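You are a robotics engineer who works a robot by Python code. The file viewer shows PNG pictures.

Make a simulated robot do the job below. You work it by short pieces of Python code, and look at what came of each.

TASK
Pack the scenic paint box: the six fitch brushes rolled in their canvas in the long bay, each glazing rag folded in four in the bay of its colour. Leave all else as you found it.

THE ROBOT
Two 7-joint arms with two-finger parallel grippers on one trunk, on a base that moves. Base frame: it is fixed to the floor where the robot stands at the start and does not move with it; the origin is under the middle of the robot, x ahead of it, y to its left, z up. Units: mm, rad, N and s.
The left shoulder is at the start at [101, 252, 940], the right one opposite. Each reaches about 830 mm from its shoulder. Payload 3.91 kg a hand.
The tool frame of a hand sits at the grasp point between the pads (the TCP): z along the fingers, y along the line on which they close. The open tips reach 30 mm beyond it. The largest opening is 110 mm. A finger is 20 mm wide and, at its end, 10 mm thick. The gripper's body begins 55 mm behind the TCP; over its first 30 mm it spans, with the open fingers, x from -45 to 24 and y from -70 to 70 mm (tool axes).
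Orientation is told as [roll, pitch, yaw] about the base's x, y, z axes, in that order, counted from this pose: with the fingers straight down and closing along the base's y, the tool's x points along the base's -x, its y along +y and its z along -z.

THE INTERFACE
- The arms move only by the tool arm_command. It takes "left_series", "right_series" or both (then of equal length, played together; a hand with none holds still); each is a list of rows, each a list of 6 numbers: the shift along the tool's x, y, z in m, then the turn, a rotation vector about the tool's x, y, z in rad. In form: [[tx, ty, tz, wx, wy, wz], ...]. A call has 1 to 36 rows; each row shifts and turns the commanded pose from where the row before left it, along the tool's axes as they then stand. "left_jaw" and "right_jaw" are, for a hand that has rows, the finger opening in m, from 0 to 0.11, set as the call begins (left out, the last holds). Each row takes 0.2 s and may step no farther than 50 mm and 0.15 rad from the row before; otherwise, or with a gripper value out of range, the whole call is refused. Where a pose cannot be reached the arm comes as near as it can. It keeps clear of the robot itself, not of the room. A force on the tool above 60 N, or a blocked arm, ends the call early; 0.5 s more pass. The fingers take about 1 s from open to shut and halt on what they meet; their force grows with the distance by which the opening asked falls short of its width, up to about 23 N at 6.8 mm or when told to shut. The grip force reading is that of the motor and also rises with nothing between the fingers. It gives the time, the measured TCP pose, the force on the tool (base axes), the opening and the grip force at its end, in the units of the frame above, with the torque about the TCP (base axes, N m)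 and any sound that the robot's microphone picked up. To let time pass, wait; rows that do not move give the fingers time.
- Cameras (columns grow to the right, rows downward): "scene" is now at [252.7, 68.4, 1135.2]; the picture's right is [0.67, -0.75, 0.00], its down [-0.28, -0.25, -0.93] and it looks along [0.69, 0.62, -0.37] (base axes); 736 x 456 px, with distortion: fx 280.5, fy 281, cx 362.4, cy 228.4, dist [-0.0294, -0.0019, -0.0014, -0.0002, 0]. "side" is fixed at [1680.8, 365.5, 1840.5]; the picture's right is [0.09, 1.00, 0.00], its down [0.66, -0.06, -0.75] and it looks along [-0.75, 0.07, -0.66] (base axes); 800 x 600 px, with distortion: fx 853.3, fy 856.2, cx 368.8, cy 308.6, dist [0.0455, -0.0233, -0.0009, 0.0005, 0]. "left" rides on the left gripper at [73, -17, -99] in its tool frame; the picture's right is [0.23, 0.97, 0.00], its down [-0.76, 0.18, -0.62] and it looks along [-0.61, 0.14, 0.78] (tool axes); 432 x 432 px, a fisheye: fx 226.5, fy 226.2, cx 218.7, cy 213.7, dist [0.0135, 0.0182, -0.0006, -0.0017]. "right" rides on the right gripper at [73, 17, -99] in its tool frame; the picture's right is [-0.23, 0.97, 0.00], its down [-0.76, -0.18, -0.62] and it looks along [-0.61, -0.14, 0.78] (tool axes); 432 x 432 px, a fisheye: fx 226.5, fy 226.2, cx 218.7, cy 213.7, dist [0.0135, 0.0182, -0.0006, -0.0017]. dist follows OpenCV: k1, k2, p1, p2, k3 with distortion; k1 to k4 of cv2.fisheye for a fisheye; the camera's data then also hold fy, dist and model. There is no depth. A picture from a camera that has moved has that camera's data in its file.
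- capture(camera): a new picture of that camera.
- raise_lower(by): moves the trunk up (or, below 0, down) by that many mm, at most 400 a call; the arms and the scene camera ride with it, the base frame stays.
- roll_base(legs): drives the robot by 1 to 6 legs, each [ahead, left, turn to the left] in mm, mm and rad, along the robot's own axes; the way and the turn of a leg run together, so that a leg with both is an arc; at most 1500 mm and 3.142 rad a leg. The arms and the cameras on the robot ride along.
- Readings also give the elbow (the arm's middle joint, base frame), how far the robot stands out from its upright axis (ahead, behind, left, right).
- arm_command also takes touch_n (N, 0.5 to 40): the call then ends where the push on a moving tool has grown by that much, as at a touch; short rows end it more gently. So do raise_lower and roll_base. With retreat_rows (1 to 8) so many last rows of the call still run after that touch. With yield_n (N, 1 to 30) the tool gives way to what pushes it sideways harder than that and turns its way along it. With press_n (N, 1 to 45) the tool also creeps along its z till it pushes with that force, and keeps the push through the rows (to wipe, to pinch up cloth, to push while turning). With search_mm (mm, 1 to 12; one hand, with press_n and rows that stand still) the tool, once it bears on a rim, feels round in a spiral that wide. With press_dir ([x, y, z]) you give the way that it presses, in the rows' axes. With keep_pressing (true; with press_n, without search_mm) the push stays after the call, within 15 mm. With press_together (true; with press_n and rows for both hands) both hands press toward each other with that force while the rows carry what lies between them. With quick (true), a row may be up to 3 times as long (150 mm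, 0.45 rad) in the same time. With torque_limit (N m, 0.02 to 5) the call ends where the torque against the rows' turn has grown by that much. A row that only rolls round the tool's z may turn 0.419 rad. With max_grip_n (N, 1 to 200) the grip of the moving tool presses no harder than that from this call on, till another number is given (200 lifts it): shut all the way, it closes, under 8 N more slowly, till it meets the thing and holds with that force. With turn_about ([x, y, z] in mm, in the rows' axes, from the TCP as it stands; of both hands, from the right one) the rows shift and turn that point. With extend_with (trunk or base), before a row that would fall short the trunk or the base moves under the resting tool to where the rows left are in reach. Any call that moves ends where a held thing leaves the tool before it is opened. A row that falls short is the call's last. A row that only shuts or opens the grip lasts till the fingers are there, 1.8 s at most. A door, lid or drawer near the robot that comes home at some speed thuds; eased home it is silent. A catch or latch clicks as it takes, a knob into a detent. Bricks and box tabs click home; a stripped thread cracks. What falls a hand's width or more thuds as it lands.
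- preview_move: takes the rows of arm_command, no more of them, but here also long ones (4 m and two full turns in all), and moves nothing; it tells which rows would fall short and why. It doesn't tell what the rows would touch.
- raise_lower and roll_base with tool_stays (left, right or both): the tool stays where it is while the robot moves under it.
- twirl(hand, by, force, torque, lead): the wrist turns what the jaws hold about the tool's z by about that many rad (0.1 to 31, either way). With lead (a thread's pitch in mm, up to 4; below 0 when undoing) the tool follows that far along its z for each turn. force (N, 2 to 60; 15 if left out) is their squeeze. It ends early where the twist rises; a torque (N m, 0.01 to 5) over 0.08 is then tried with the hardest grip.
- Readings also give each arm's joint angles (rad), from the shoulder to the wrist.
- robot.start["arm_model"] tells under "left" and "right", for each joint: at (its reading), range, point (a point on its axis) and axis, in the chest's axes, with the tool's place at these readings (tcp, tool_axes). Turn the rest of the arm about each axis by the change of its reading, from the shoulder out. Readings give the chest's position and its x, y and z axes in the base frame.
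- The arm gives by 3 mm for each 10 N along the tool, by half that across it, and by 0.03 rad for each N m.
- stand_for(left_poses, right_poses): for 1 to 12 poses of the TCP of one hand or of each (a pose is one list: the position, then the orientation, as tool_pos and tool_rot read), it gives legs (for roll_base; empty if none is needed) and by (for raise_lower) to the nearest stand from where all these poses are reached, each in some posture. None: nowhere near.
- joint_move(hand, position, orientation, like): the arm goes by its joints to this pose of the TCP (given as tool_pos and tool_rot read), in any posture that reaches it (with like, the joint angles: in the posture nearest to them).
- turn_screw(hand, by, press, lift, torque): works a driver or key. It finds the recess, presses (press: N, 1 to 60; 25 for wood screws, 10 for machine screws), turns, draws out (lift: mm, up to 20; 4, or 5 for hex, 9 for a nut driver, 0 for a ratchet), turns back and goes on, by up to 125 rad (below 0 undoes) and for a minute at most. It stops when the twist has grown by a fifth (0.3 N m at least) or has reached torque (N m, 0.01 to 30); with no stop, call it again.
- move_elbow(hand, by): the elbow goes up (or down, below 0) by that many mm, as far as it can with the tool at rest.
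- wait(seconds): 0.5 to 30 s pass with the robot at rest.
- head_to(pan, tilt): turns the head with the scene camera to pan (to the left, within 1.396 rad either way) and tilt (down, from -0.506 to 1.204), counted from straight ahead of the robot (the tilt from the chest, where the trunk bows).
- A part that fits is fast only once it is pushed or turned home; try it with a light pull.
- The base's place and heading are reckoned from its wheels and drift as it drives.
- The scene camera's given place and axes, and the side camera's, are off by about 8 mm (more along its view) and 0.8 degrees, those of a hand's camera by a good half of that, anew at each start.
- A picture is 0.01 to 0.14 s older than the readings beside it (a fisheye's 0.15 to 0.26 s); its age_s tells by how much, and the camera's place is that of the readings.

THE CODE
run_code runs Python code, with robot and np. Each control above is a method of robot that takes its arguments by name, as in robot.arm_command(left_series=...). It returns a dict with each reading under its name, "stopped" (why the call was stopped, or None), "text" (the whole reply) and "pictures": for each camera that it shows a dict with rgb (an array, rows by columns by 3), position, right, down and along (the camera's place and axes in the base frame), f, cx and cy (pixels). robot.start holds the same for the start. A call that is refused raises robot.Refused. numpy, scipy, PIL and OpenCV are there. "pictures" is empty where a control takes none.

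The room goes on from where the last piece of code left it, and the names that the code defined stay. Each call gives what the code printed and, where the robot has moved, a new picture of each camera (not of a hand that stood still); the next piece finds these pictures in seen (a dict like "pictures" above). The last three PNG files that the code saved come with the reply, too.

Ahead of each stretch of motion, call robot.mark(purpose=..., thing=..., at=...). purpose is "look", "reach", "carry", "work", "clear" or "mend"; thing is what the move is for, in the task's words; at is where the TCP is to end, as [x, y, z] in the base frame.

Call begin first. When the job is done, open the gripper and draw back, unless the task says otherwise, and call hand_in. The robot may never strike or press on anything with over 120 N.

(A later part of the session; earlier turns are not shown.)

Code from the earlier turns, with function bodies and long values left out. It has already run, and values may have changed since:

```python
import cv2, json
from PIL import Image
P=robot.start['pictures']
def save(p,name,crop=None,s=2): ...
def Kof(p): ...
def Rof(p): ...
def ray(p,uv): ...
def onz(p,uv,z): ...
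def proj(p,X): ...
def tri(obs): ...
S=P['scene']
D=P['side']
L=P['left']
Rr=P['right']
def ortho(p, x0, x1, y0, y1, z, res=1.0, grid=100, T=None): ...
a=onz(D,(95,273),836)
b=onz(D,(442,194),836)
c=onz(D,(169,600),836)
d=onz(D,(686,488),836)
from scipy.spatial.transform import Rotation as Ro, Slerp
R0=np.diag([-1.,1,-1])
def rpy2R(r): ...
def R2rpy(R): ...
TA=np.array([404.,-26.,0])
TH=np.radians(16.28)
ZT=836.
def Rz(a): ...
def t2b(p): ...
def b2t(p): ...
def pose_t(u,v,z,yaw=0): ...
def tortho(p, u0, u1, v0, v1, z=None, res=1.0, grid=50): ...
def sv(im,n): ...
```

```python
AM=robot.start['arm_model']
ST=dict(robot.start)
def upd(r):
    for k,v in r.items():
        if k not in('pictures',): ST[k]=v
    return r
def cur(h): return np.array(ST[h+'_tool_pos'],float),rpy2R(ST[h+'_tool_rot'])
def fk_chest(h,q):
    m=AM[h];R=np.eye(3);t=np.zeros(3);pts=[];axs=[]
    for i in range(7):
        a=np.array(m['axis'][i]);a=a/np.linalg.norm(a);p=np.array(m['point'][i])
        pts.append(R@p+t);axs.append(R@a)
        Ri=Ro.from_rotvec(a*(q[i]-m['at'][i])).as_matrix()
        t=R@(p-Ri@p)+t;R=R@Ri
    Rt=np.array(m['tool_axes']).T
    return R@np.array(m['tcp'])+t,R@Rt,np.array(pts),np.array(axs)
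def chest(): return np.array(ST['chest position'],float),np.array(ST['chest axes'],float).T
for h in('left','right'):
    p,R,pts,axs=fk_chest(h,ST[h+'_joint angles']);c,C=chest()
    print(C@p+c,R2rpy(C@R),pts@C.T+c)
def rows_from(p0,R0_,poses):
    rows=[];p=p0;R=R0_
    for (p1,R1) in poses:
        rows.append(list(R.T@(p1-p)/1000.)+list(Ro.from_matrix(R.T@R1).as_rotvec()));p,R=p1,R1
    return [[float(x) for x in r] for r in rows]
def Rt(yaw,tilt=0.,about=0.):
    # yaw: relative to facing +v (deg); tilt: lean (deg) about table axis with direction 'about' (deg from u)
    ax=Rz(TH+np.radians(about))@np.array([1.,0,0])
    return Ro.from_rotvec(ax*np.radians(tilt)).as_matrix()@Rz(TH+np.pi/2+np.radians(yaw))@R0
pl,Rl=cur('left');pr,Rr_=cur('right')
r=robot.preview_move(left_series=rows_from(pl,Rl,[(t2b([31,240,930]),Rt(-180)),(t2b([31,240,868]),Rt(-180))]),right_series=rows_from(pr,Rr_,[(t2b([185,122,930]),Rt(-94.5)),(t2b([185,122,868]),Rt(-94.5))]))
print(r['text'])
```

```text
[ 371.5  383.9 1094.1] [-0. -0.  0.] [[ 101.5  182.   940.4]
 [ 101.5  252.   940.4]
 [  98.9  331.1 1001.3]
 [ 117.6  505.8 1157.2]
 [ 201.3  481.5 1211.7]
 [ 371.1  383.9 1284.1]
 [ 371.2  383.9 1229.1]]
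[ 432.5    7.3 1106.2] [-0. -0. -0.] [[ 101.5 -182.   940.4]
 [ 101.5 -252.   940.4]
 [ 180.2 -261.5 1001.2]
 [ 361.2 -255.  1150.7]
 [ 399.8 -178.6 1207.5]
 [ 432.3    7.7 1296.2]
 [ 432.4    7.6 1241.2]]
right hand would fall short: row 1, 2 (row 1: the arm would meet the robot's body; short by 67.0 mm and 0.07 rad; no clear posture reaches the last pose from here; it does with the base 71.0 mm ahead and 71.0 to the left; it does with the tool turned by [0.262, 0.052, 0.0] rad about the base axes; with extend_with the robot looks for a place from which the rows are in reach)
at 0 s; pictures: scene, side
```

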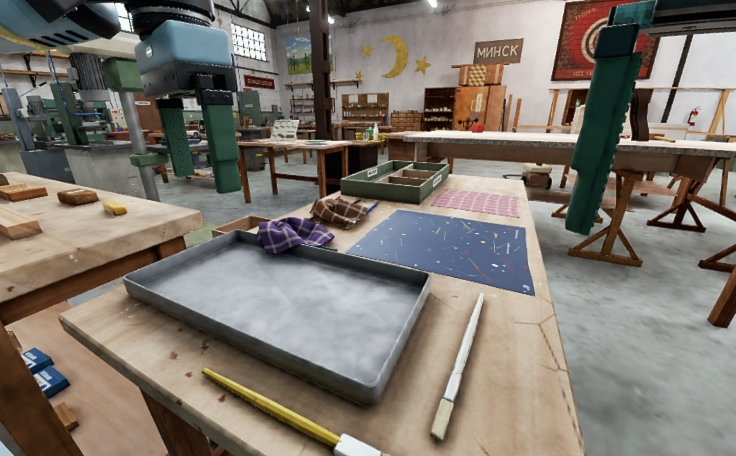

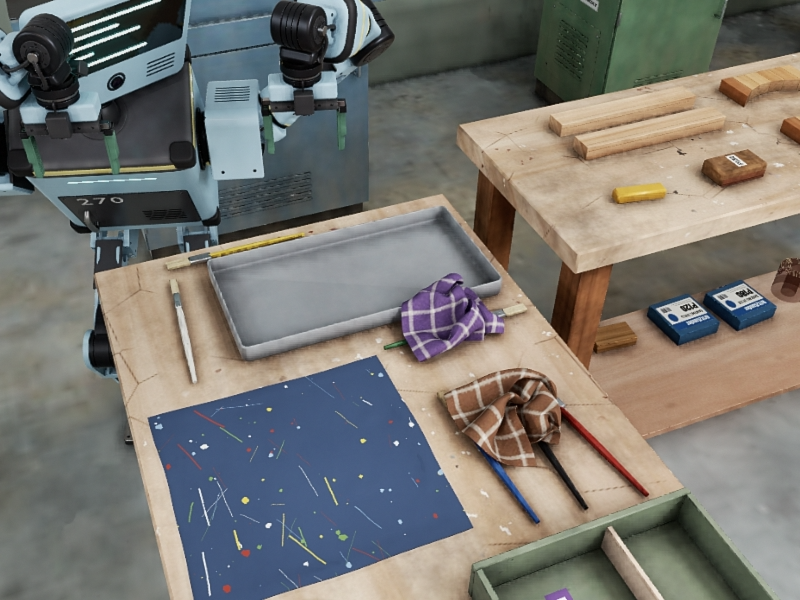

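```python
from scipy.interpolate import PchipInterpolator
CMD={h:cur(h) for h in('left','right')}
def resync(*hs):
    for h in (hs or ('left','right')): CMD[h]=cur(h)
def ang(Ra,Rb): return np.linalg.norm(Ro.from_matrix(Ra.T@Rb).as_rotvec())
def plan(wps,step=40.,rstep=0.13,n=None,ease=True,smooth=True):
    # wps: dict hand-> list of (p,R) incl. start; same count. returns dict hand->list of poses
    hs=list(wps);m=len(wps[hs[0]])
    seg=np.array([max(max(np.linalg.norm(wps[h][i+1][0]-wps[h][i][0])/step,ang(wps[h][i][1],wps[h][i+1][1])/rstep) for h in hs) for i in range(m-1)])
    seg=np.maximum(seg,0.05);T=np.r_[0,np.cumsum(seg)]
    fs={}
    for h in hs:
        Pp=np.array([b2t(w[0]) for w in wps[h]])
        f=PchipInterpolator(T,Pp) if (smooth and m>2) else (lambda t,Pp=Pp:np.array([np.interp(t,T,Pp[:,k]) for k in range(3)]).T)
        fs[h]=(f,Slerp(T,Ro.from_matrix([w[1] for w in wps[h]])))
    N=n or max(1,int(np.ceil(T[-1]))+(1 if ease and T[-1]>1.5 else 0))
    while True:
        w=np.ones(N)
        if ease and N>=3: w[0]=w[-1]=0.5
        ts=np.clip(np.cumsum(w)/w.sum()*T[-1],0,T[-1])
        out={h:list(zip(t2b(fs[h][0](ts)),fs[h][1](ts).as_matrix())) for h in hs}
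        ok=True
        for h in hs:
            rw=np.array(rows_from(*wps[h][0],out[h]))
            if np.linalg.norm(rw[:,:3],axis=1).max()>0.0495 or np.linalg.norm(rw[:,3:],axis=1).max()>0.148: ok=False
        if ok: return out
        N+=1
def rep(r,hs):
    s='t=%.1f stopped=%s'%(r['time'],r['stopped'])
    for h in hs:
        p,R=cur(h)
        s+='\n %s T%s err %s %.3f F%s w=%.1f g=%.1f q=%s elb=%s'%(h,b2t(p),b2t(p)-b2t(CMD[h][0]),ang(R,CMD[h][1]),np.array(r[h+'_contact_force'])@Rz(TH),r[h+'_grip_width'],r[h+'_grasp_force'],np.array2string(np.array(r[h+'_joint angles']),precision=2),b2t(r[h+'_elbow']))
    print(s)
    known=('time','left_','right_','trunk travel','robot x','stands out','chest ','head pan')
    for l in r['text'].split('\n'):
        if l and not l.startswith(known): print('  >',l)
def W(u,v,z,yaw,tilt=0.,about=0.): return (t2b([u,v,z]),Rt(yaw,tilt,about))
def mv(left=None,right=None,lj=None,rj=None,step=40.,rstep=0.13,n=None,ease=True,smooth=True,hold=0,pre=0,preview=False,**kw):
    wps={}
    for h,w in(('left',left),('right',right)):
        if w is not None: wps[h]=[CMD[h]]+list(w)
    m=max(len(w) for w in wps.values())
    for h in wps:
        while len(wps[h])<m: wps[h].append(wps[h][-1])
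    out=plan(wps,step,rstep,n,ease,smooth) if m>1 else {h:[] for h in wps}
    for h in out: out[h]=[CMD[h]]*pre+out[h]+[wps[h][-1]]*hold
    a={h+'_series':rows_from(*CMD[h],out[h]) for h in out}
    if preview:
        r=robot.preview_move(**a);print(len(out[h]),'rows:',r['text']);return r
    if lj is not None: a['left_jaw']=lj/1000.
    if rj is not None: a['right_jaw']=rj/1000.
    r=upd(robot.arm_command(**a,**kw))
    for h in out: CMD[h]=wps[h][-1]
    rep(r,list(out))
    for h in out:
        p,R=cur(h)
        if r['stopped'] or np.linalg.norm(p-CMD[h][0])>8 or ang(R,CMD[h][1])>0.05 or 'press_n' in kw: resync(h);print('  resync',h)
    return r
def mark(purpose,thing,at): robot.mark(purpose=purpose,thing=thing,at=[float(x) for x in t2b(at)])
LOG=[]
def snap(*cams):
    o={}
    for c in cams:
        r=robot.capture(camera=c);o[c]=r['pictures'][c]
    LOG.append((dict(ST),o));return o
LOG.append((dict(ST),P))
mark('reach','yellow fitch brush',[31,240,868])
r=mv(left=[W(31,240,925,-180+0.001)],lj=42)
o=snap('left','side')
sv(tortho(o['left'],-50,250,50,450,843,res=0.5),'a.png')
```

```text
t=2.6 stopped=None
 left T[ 31.1 239.8 923.3] err [ 0.1 -0.2 -1.7] 0.009 F[-0.5 -0.1 -0.5] w=42.4 g=0.1 q=[ 0.28  2.33  0.88  2.29  2.32 -1.35 -0.17] elb=[ -39.7  534.3 1160.9]
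  > left joints allow a turn about the tool's z of: [3.142, -3.316]
at 3 s; pictures: scene, left, side, a.png
```

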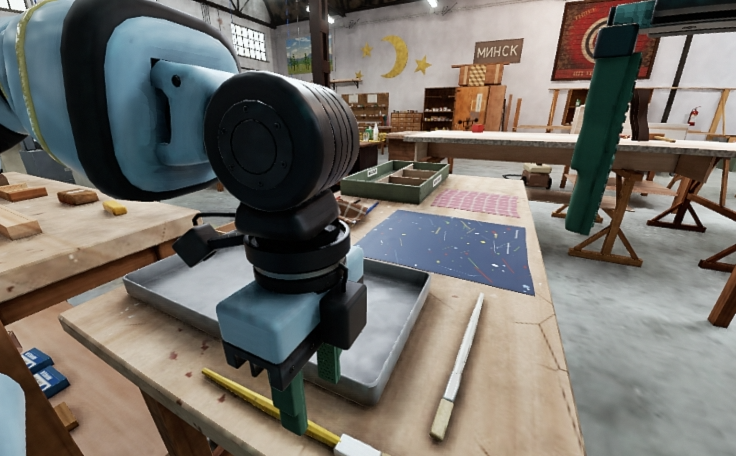

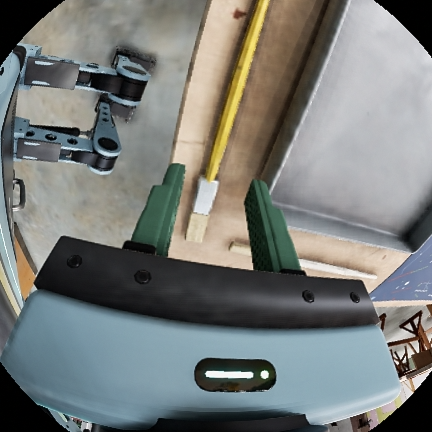

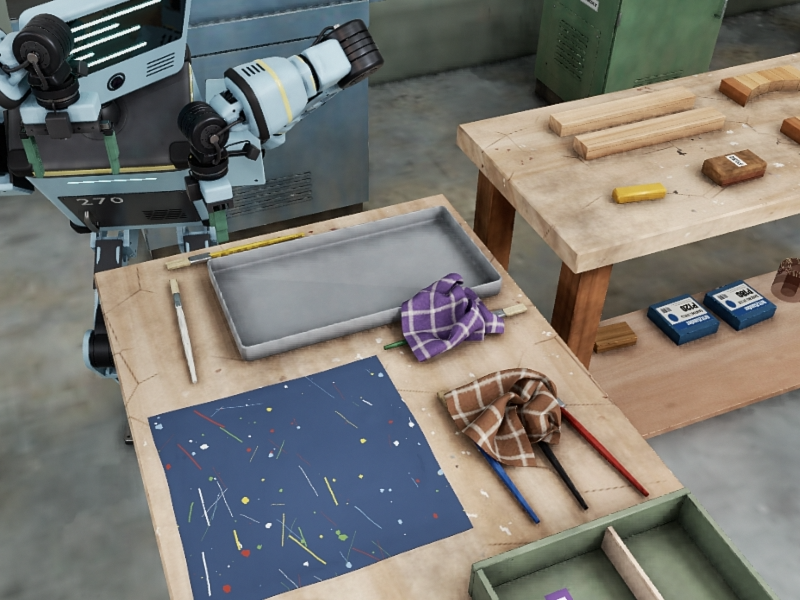

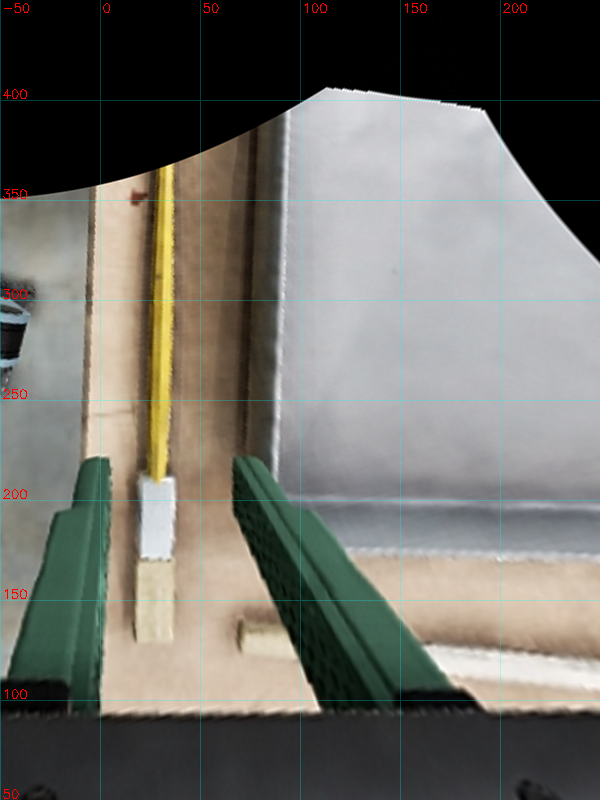

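```python
def tips(h,w=None,st=None):
    st=st or ST
    p=np.array(st[h+'_tool_pos']);R=rpy2R(st[h+'_tool_rot']);w=st[h+'_grip_width'] if w is None else w
    loc=np.array([[x,s*(w/2+t),30] for s in(-1,1) for x in(10,-10) for t in(0,10)])
    return loc@R.T+p
def overlay(p,pts,s=3,crop=None,col=(255,0,0)):
    im=p['rgb'];x0=y0=0
    if crop: x0,y0,x1,y1=crop;im=im[y0:y1,x0:x1]
    im=cv2.resize(im,None,fx=s,fy=s,interpolation=cv2.INTER_CUBIC)
    if pts is not None:
        for uv in proj(p,np.array(pts).reshape(-1,3)):
            cv2.circle(im,(int((uv[0]-x0+.5)*s),int((uv[1]-y0+.5)*s)),3,col,-1)
    return im
L2=o['left']
sv(np.vstack([overlay(L2,tips('left'),5,(100,130,340,270)),overlay(L,tips('left',st=LOG[0][0]),5,(90,130,330,270))]),'a.png')
print(b2t(tri([(L2,(240,13.5)),(L,(184.5,70))])[0]))
print(b2t(tri([(L2,(208,181)),(L,(97.5,94.5))])[0]))
print(b2t(tri([(L2,(194,241)),(L,(58,104.5))])[0]))
```

```text
[ 19.6 354.6 829.9]
[ 24.9 254.3 919.6]
[ 30.1 126.5 839.9]
at 3 s; pictures: a.png
```

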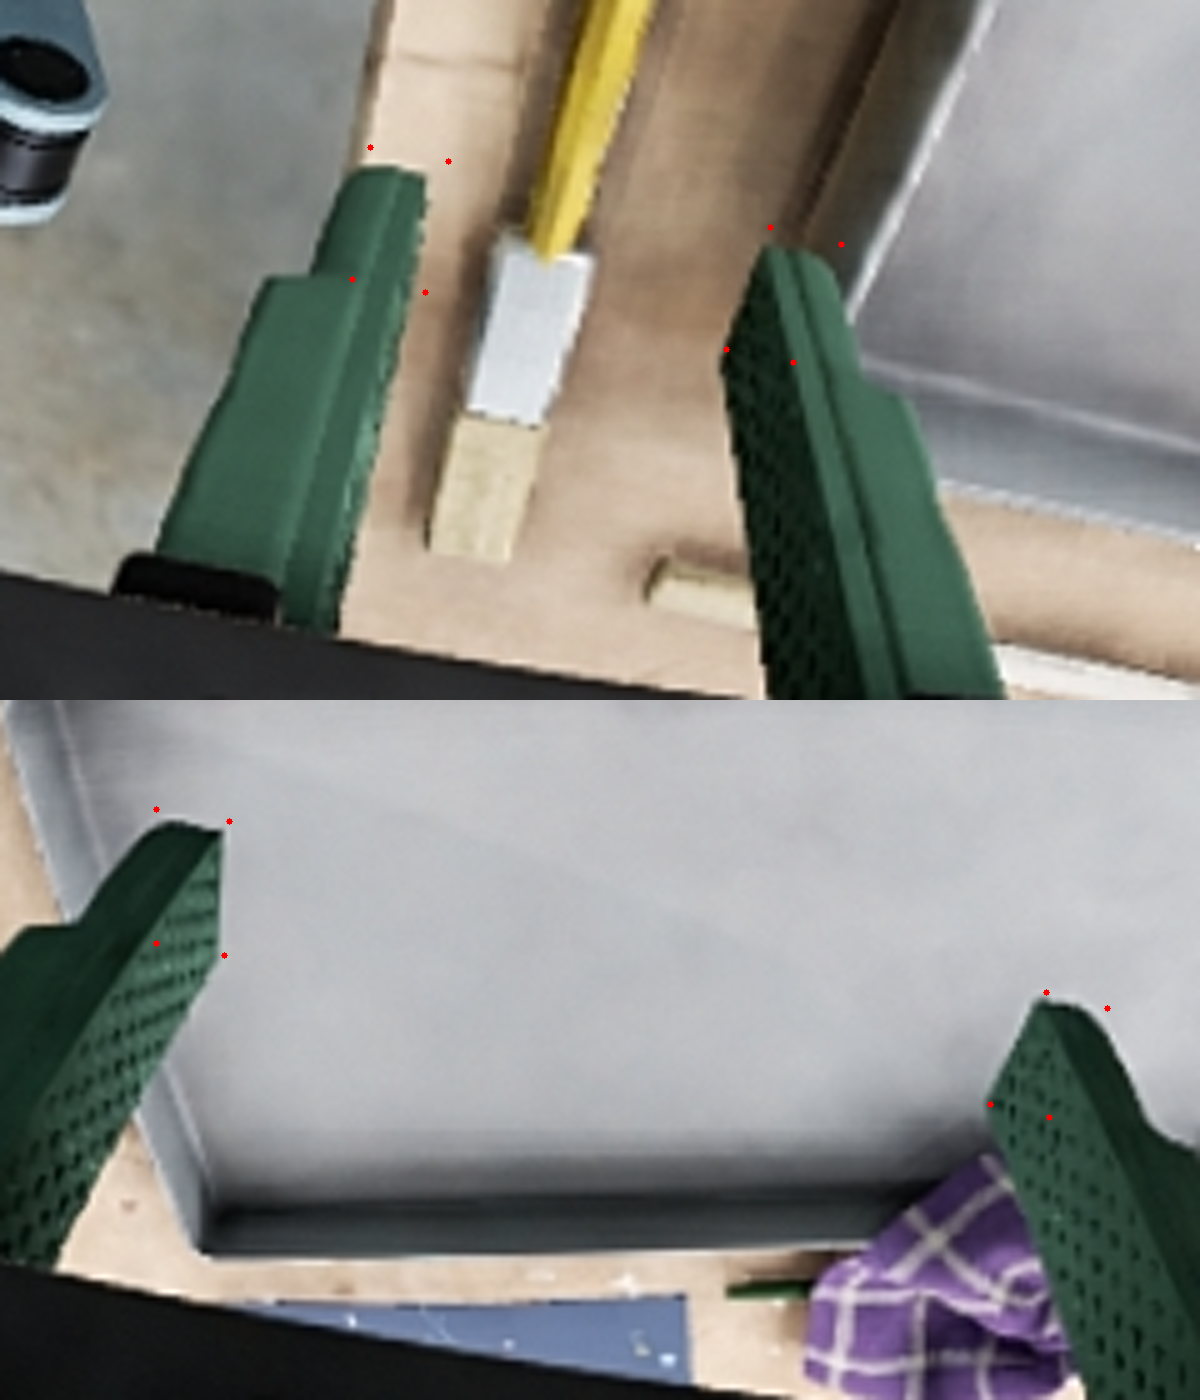

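```python
r=mv(left=[W(29.5,236,880,-180+.001)])
r=mv(left=[W(29.5,236,852,-180+.001)],step=4,ease=False,touch_n=3)
```

```text
t=3.4 stopped=None
 left T[ 29.6 238.8 877.7] err [ 0.1  2.8 -2.3] 0.007 F[ 0.2 -0.1  0.5] w=42.4 g=0.0 q=[ 0.22  2.35  0.83  2.37  2.21 -1.23 -0.11] elb=[ -27.9  528.7 1153.6]
  > left joints allow a turn about the tool's z of: [3.142, -3.316]
t=4.8 stopped=stopped in row 4 (left hand): the force on the tool changed by as much as was asked; the commanded pose now lies on the row's line, as far along as the tool got
 left T[ 28.4 236.1 870.9] err [-1.1  0.1 18.9] 0.008 F[1.4 0.9 1.4] w=42.4 g=0.0 q=[ 0.2   2.35  0.81  2.38  2.19 -1.21 -0.1 ] elb=[ -25.   528.4 1153.8]
  > left joints allow a turn about the tool's z of: [3.142, -3.316]
  > stopped in row 4 (left hand): the force on the tool changed by as much as was asked; the commanded pose now lies on the row's line, as far along as the tool got
  resync left
at 5 s; pictures: scene, left, side
```

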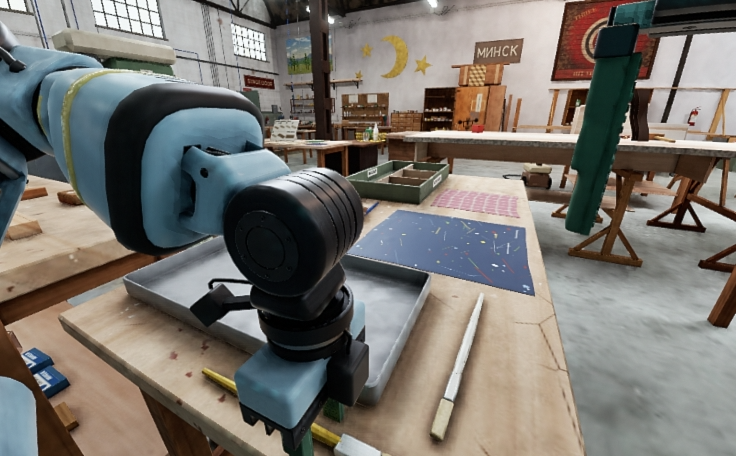

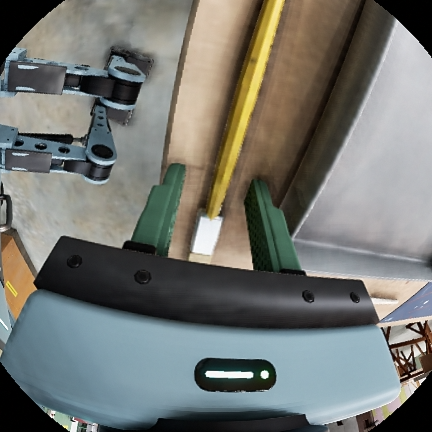

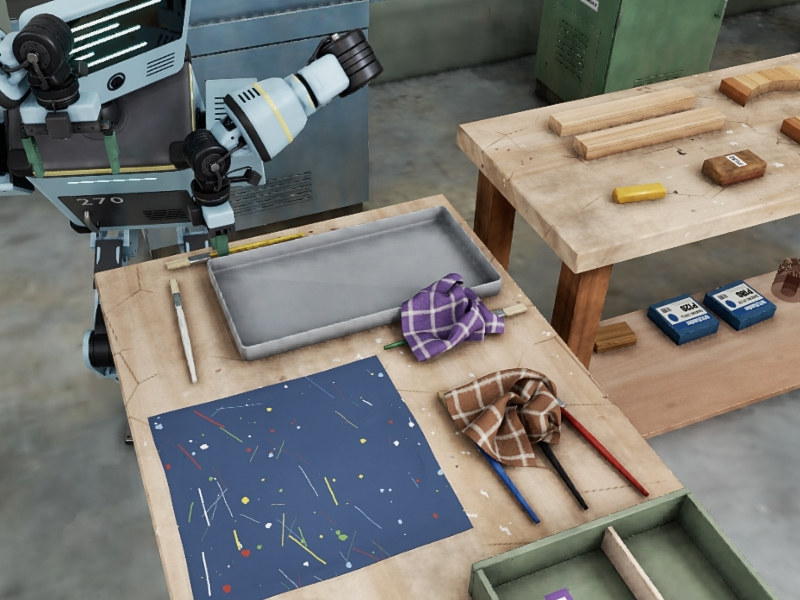

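```python
ZT=840.
r=mv(left=[W(29,236,872,-180+.001)],lj=0,hold=3)
if ST['left_grip_width']>4:
    mark('carry','yellow fitch brush',[40,236,960])
    r=mv(left=[W(40,236,960,-180+.001)])
```

```text
t=5.6 stopped=None
 left T[ 29.6 236.2 872.3] err [0.6 0.2 0.3] 0.006 F[-0.4 -0.5 -0.7] w=11.3 g=22.9 q=[ 0.21  2.36  0.82  2.38  2.18 -1.21 -0.1 ] elb=[ -22.3  523.4 1154.9]
  > left joints allow a turn about the tool's z of: [3.142, -3.316]
t=6.9 stopped=None
 left T[ 39.2 237.1 961.6] err [-0.8  1.1  1.6] 0.007 F[-0.5 -0.7 -0.6] w=11.3 g=22.7 q=[ 0.32  2.36  0.92  2.19  2.38 -1.44 -0.23] elb=[ -48.5  533.3 1171.1]
  > left joints allow a turn about the tool's z of: [3.142, -3.491]
at 7 s; pictures: scene, left, side
```

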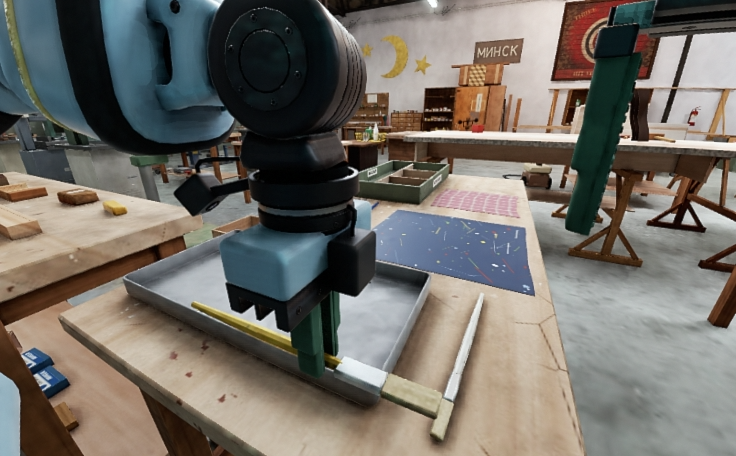

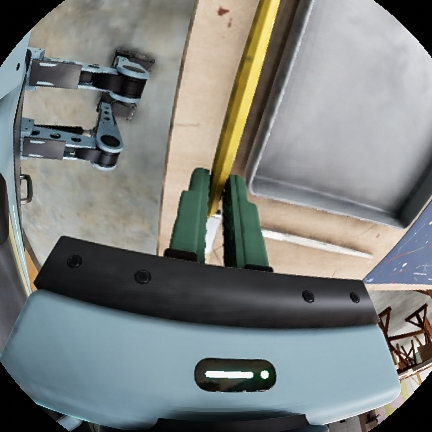

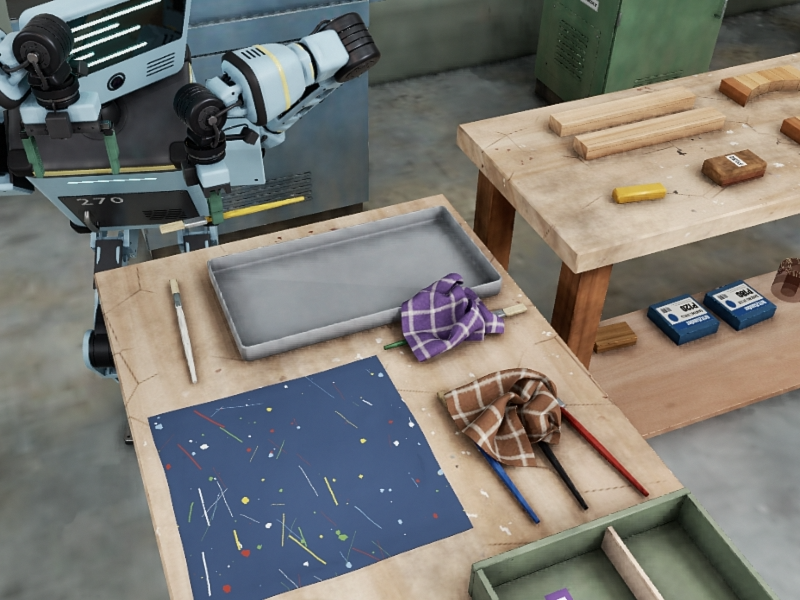

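```python
LOG.append((dict(ST),dict(seen)))
mark('carry','yellow fitch brush',[500,130,900])
r=upd(robot.raise_lower(by=150,tool_stays='both'));print(r['text']);resync()
```

```text
time: 9.8
left_tool_pos: [375.1, 213.3, 960.0]
left_tool_rot: [0.003, 0.003, -1.29]
left_contact_force: [0.0, -0.1, 0.0]
left_torque: [-0.03, 0.0, -0.01]
left_grip_width: 11.3
left_grasp_force: 23.5
left_joint angles: [-0.068, 2.436, 0.695, 2.32, 2.039, -1.054, -0.122]
left_elbow: [241.5, 453.6, 1290.8]
right_tool_pos: [432.3, 7.4, 1106.4]
right_tool_rot: [0.0, 0.002, 0.0]
right_contact_force: [-0.3, 0.1, 0.6]
right_torque: [-0.01, -0.02, 0.02]
right_grip_width: 110.0
right_grasp_force: 0.0
right_joint angles: [2.567, 0.199, -1.482, 1.593, 2.03, -1.73, 1.452]
right_elbow: [370.0, -287.5, 1232.7]
trunk travel left (down, up): [-350.0, 164.0]
robot x, y, heading: [2.8, -2.0, 0.001]
stands out: [479.0, 306.0, 531.0, 348.0]
chest position: [55.7, 0.1, 1096.1]
chest axes: [[0.8589, 0.0, -0.5121], [0.0, 1.0, 0.0], [0.5121, 0.0, 0.8589]]
head pan, tilt: [0.73, 0.379]
at 10 s; pictures: scene, side
```

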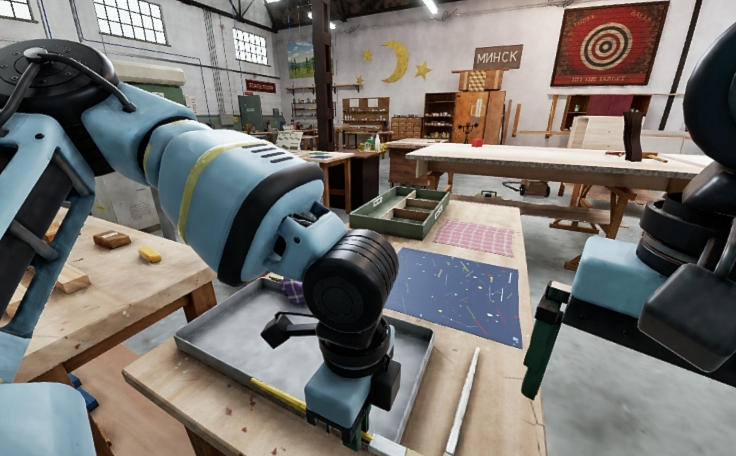

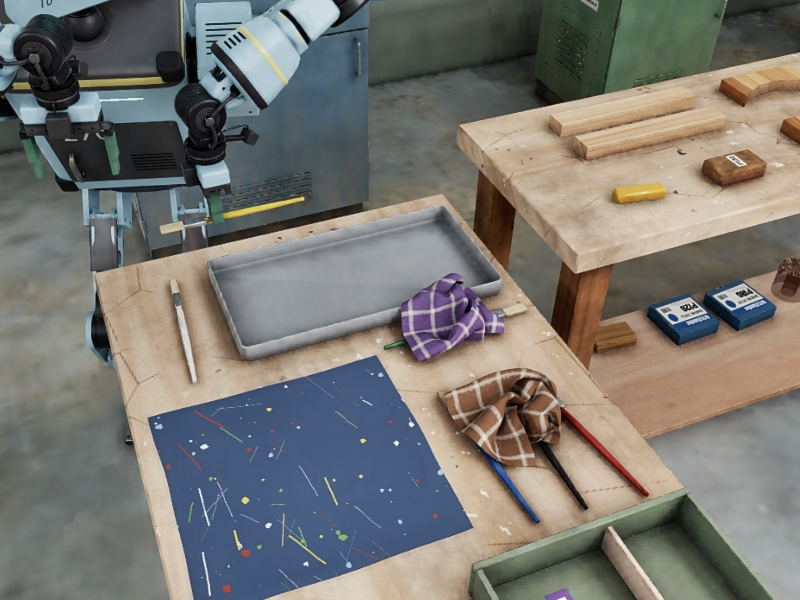

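```python
o=snap('left','right','scene','side')
sv(np.hstack([overlay(o['left'],None,2),overlay(o['right'],None,2)]),'a.png')
sv(overlay(o['side'],None,3,(0,0,330,460)),'b.png')
sv(tortho(o['scene'],300,1600,-50,760,res=1),'c.png')
```

```text
at 10 s; pictures: a.png, b.png, c.png
```

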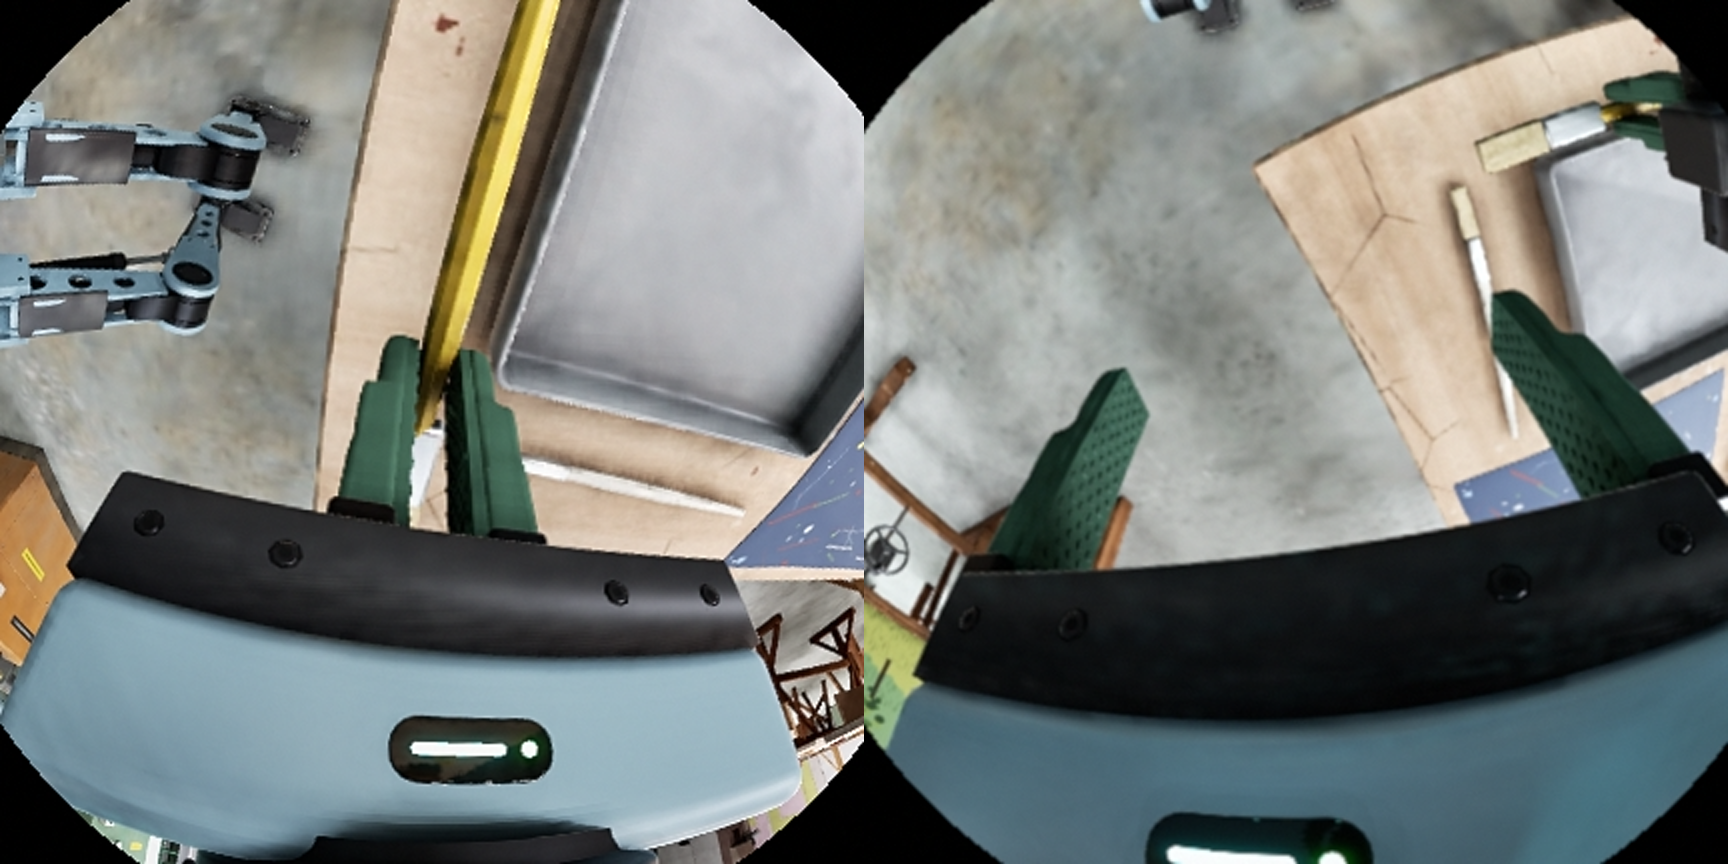

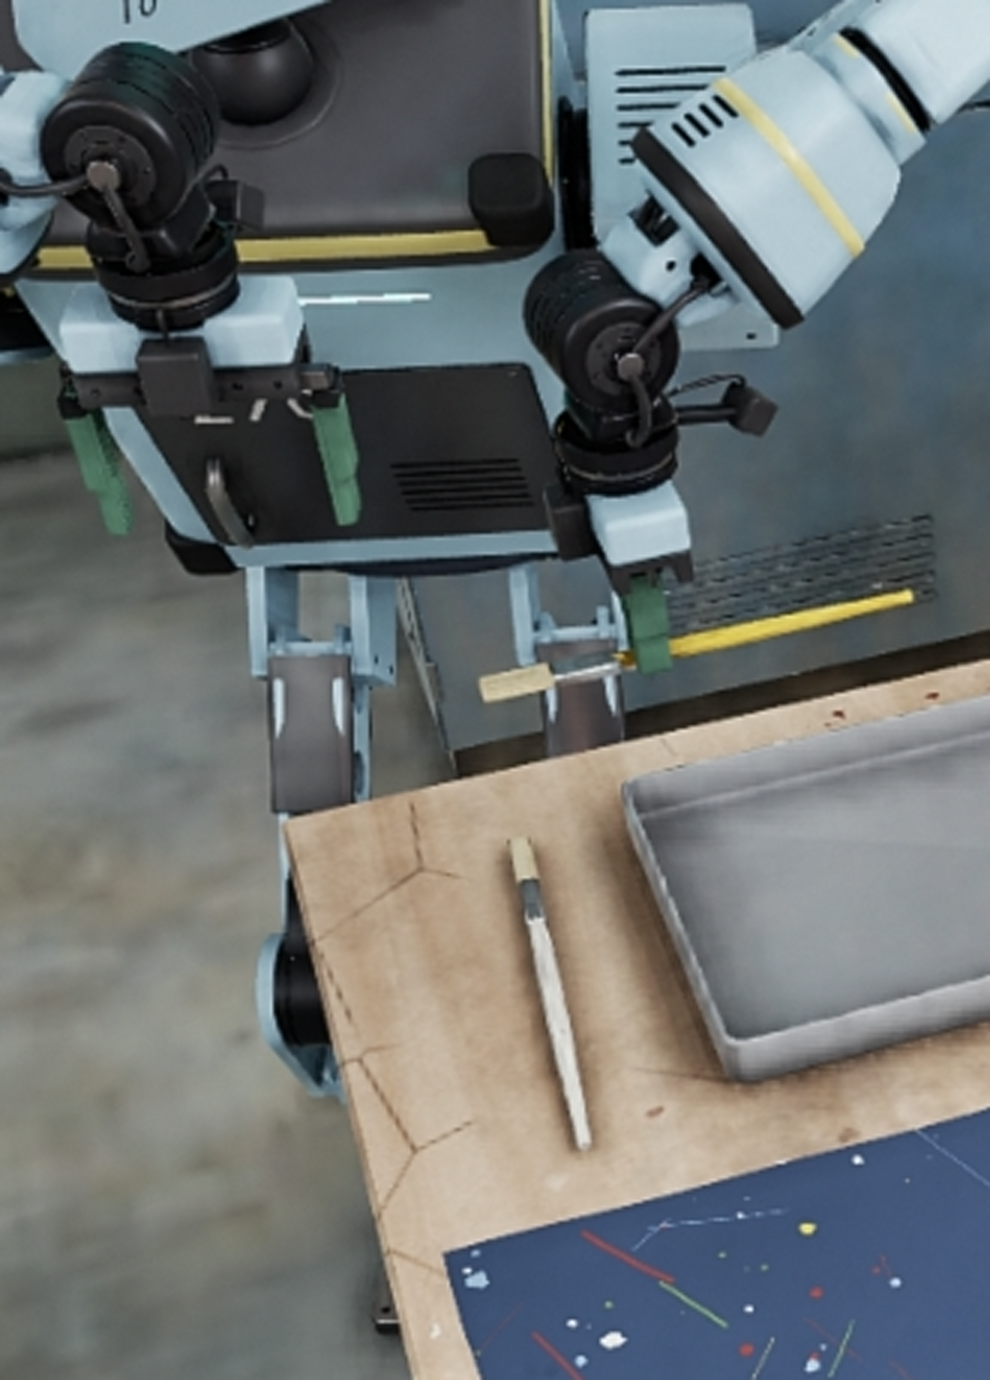

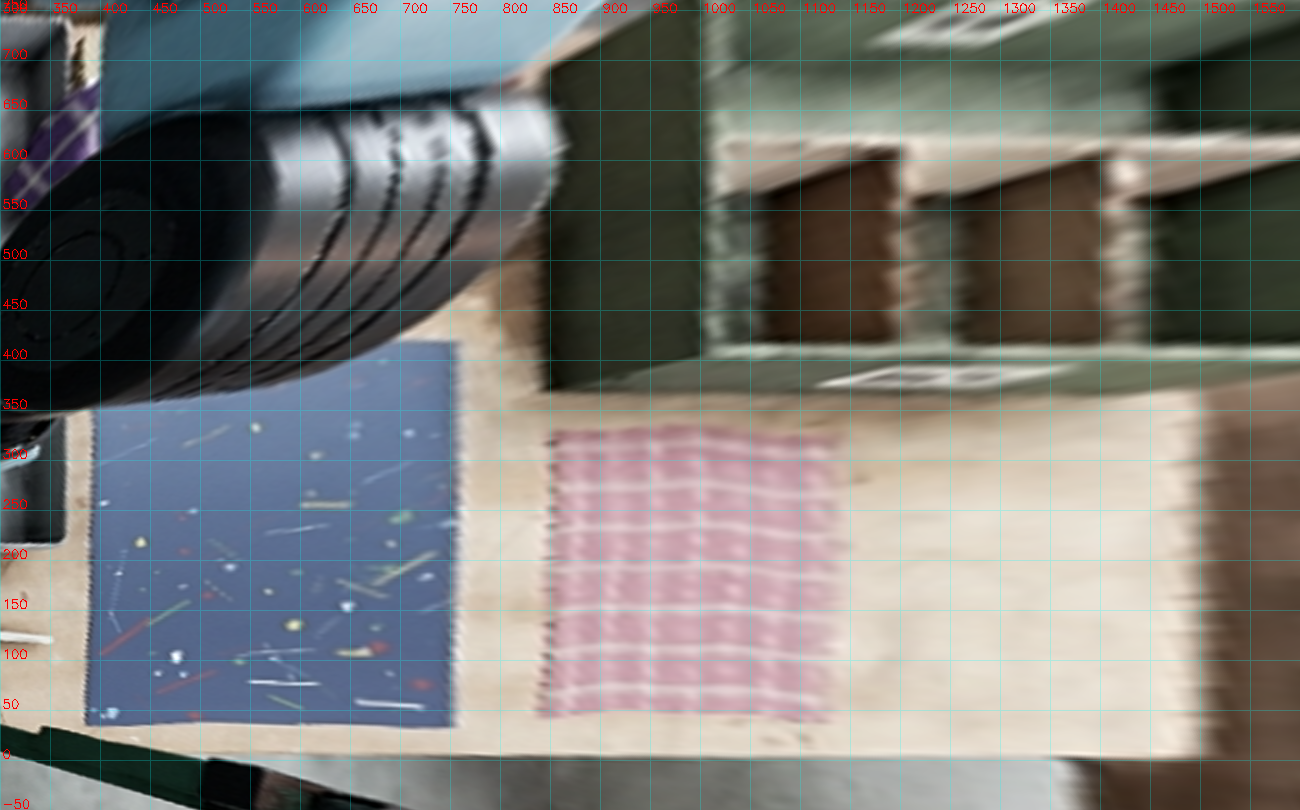

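```python
def inchest(p,st):
    c=np.array(st['chest position']);C=np.array(st['chest axes']).T
    q=dict(p);q['position']=C.T@(p['position']-c)
    for k in('right','down','along'): q[k]=C.T@p[k]
    return q
stA,oA=LOG[-2];stB,oB=LOG[-1]
print(stA['chest position'],stB['chest position'])
a=inchest(oA['side'],stA);b=inchest(oB['side'],stB);l=inchest(oA['left'],stA)
h1=tri([(l,(30,177)),(b,(78,175)),(a,(92,228))]);print(h1)
h2=tri([(l,(32,201)),(b,(71,157)),(a,(86,214))]);print(h2)
c,C=chest();print(C@h1[0]+c,C@h2[0]+c)
# knees
print(tri([(oB['left'],(97,163)),(oB['side'],(96,347))]))
def ik(h,p,R,q0,c=None,C=None,it=60):
    if c is None: c,C=chest()
    pt=C.T@(p-c);Rt_=C.T@R;q=np.array(q0,float);rg=np.array(AM[h]['range'])
    for _ in range(it):
        x,Rx,pts,axs=fk_chest(h,q)
        e=np.r_[(pt-x)/200,Ro.from_matrix(Rt_@Rx.T).as_rotvec()]
        if np.linalg.norm(e)<1e-3:break
        J=np.vstack([np.cross(axs,x-pts).T/200,axs.T])
        dq=J.T@np.linalg.solve(J@J.T+0.003*np.eye(6),e)
        lim=((q<=rg[:,0]+.021)&(dq<0))|((q>=rg[:,1]-.021)&(dq>0))
        if lim.any():
            J[:,lim]=0;dq=J.T@np.linalg.solve(J@J.T+0.003*np.eye(6),e)
        dq*=min(1,0.4/np.abs(dq).max())
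        q=np.clip(q+dq,rg[:,0]+.02,rg[:,1]-.02)
    return q,np.linalg.norm(e[:3])*200,np.linalg.norm(e[3:]),pts@C.T+c
```

```text
[86.0, 0.1, 953.0] [55.7, 0.1, 1096.1]
(array([ 134.7, -118.5, -248.5]), [6.5, 6.3, 3.7])
(array([ 134.7, -108.4, -155.9]), [5.7, 1.2, 4.6])
[  44.1 -118.4  813.7] [  91.6 -108.3  893.2]
(array([ 125.3, -169.1,  399.2]), [15.0, 15.0])
at 10 s; pictures: none, as the robot has not moved
```

```python
def base_t():
    x,y,h=ST['robot x, y, heading'];p=b2t([x,y,0]);return np.array([p[0],p[1],h-TH])
def leg_to(frm,to):
    d=(Rz(-frm[2])@np.array([to[0]-frm[0],to[1]-frm[1],0]));th=to[2]-frm[2]
    if abs(th)>1e-4: d=Rz(-th/2)@d*(th/2)/np.sin(th/2)
    return [float(d[0]),float(d[1]),float(th)]
def sim_leg(frm,leg,n=40):
    p=np.array(frm,float);out=[]
    for i in range(n):
        p[:2]+=(Rz(p[2]+leg[2]/n/2)@np.array([leg[0],leg[1],0])/n)[:2];p[2]+=leg[2]/n;out.append(p.copy())
    return np.array(out)
b0=base_t();leg=leg_to(b0,[560,-330,np.pi/2]);print(b0,leg)
body=np.array([[x,y,0] for x in np.linspace(-306,70,8) for y in np.linspace(-200,200,9)])
cl=[]
for p in sim_leg(b0,leg):
    q=body@Rz(p[2]).T+[p[0],p[1],0]
    cl.append(np.hypot(np.minimum(q[:,0],0),np.minimum(q[:,1],0)).min())
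print(np.array(cl))
if min(cl)>100:
    mark('carry','yellow fitch brush',[480,300,880])
    r=upd(robot.roll_base(legs=[leg]));print(r['text']);resync()
    r=upd(robot.head_to(pan=0.,tilt=0.95));print(base_t(),r['head pan, tilt'])
```

```text
[-378.4  135.5   -0.3] [545.9999499273541, -1084.3444954431943, 1.8539359290195734]
[257.2 258.  257.6 256.2 253.6 249.9 239.1 228.5 218.9 208.2 199.  191.6 183.3 175.8 170.4 164.8 159.2 156.1 155.6 157.7 162.4 169.3 178.4 189.1 201.1 212.5
 222.9 232.3 240.7 248.  254.2 259.3 263.3 266.2 268.  268.6 268.2 266.6 263.9 260. ]
time: 19.3
left_tool_pos: [695.1, 129.4, 961.6]
left_tool_rot: [0.003, 0.002, 0.615]
left_contact_force: [-0.7, 0.5, -0.6]
left_torque: [-0.02, 0.03, 0.0]
left_grip_width: 11.3
left_grasp_force: 23.7
left_joint angles: [-0.065, 2.435, 0.696, 2.32, 2.04, -1.056, -0.122]
left_elbow: [511.7, -74.7, 1291.3]
right_tool_pos: [870.7, 250.6, 1106.6]
right_tool_rot: [0.0, 0.001, 1.906]
right_contact_force: [-0.5, 0.2, -0.9]
right_torque: [0.01, -0.01, 0.01]
right_grip_width: 110.0
right_grasp_force: 0.1
right_joint angles: [2.569, 0.197, -1.48, 1.592, 2.032, -1.73, 1.452]
right_elbow: [1170.3, 288.2, 1234.4]
trunk travel left (down, up): [-349.0, 165.0]
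robot x, y, heading: [1017.7, -155.9, 1.911]
stands out: [479.0, 306.0, 531.0, 348.0]
chest position: [1000.0, -102.8, 1095.4]
chest axes: [[-0.2824, 0.8111, -0.5123], [-0.9445, -0.3285, 0.0005], [-0.1679, 0.484, 0.8588]]
head pan, tilt: [0.73, 0.379]
cut short: leg 1
[ 552.6 -296.8    1.6] [0.002, 0.948]
at 21 s; pictures: scene, right, left, side
```

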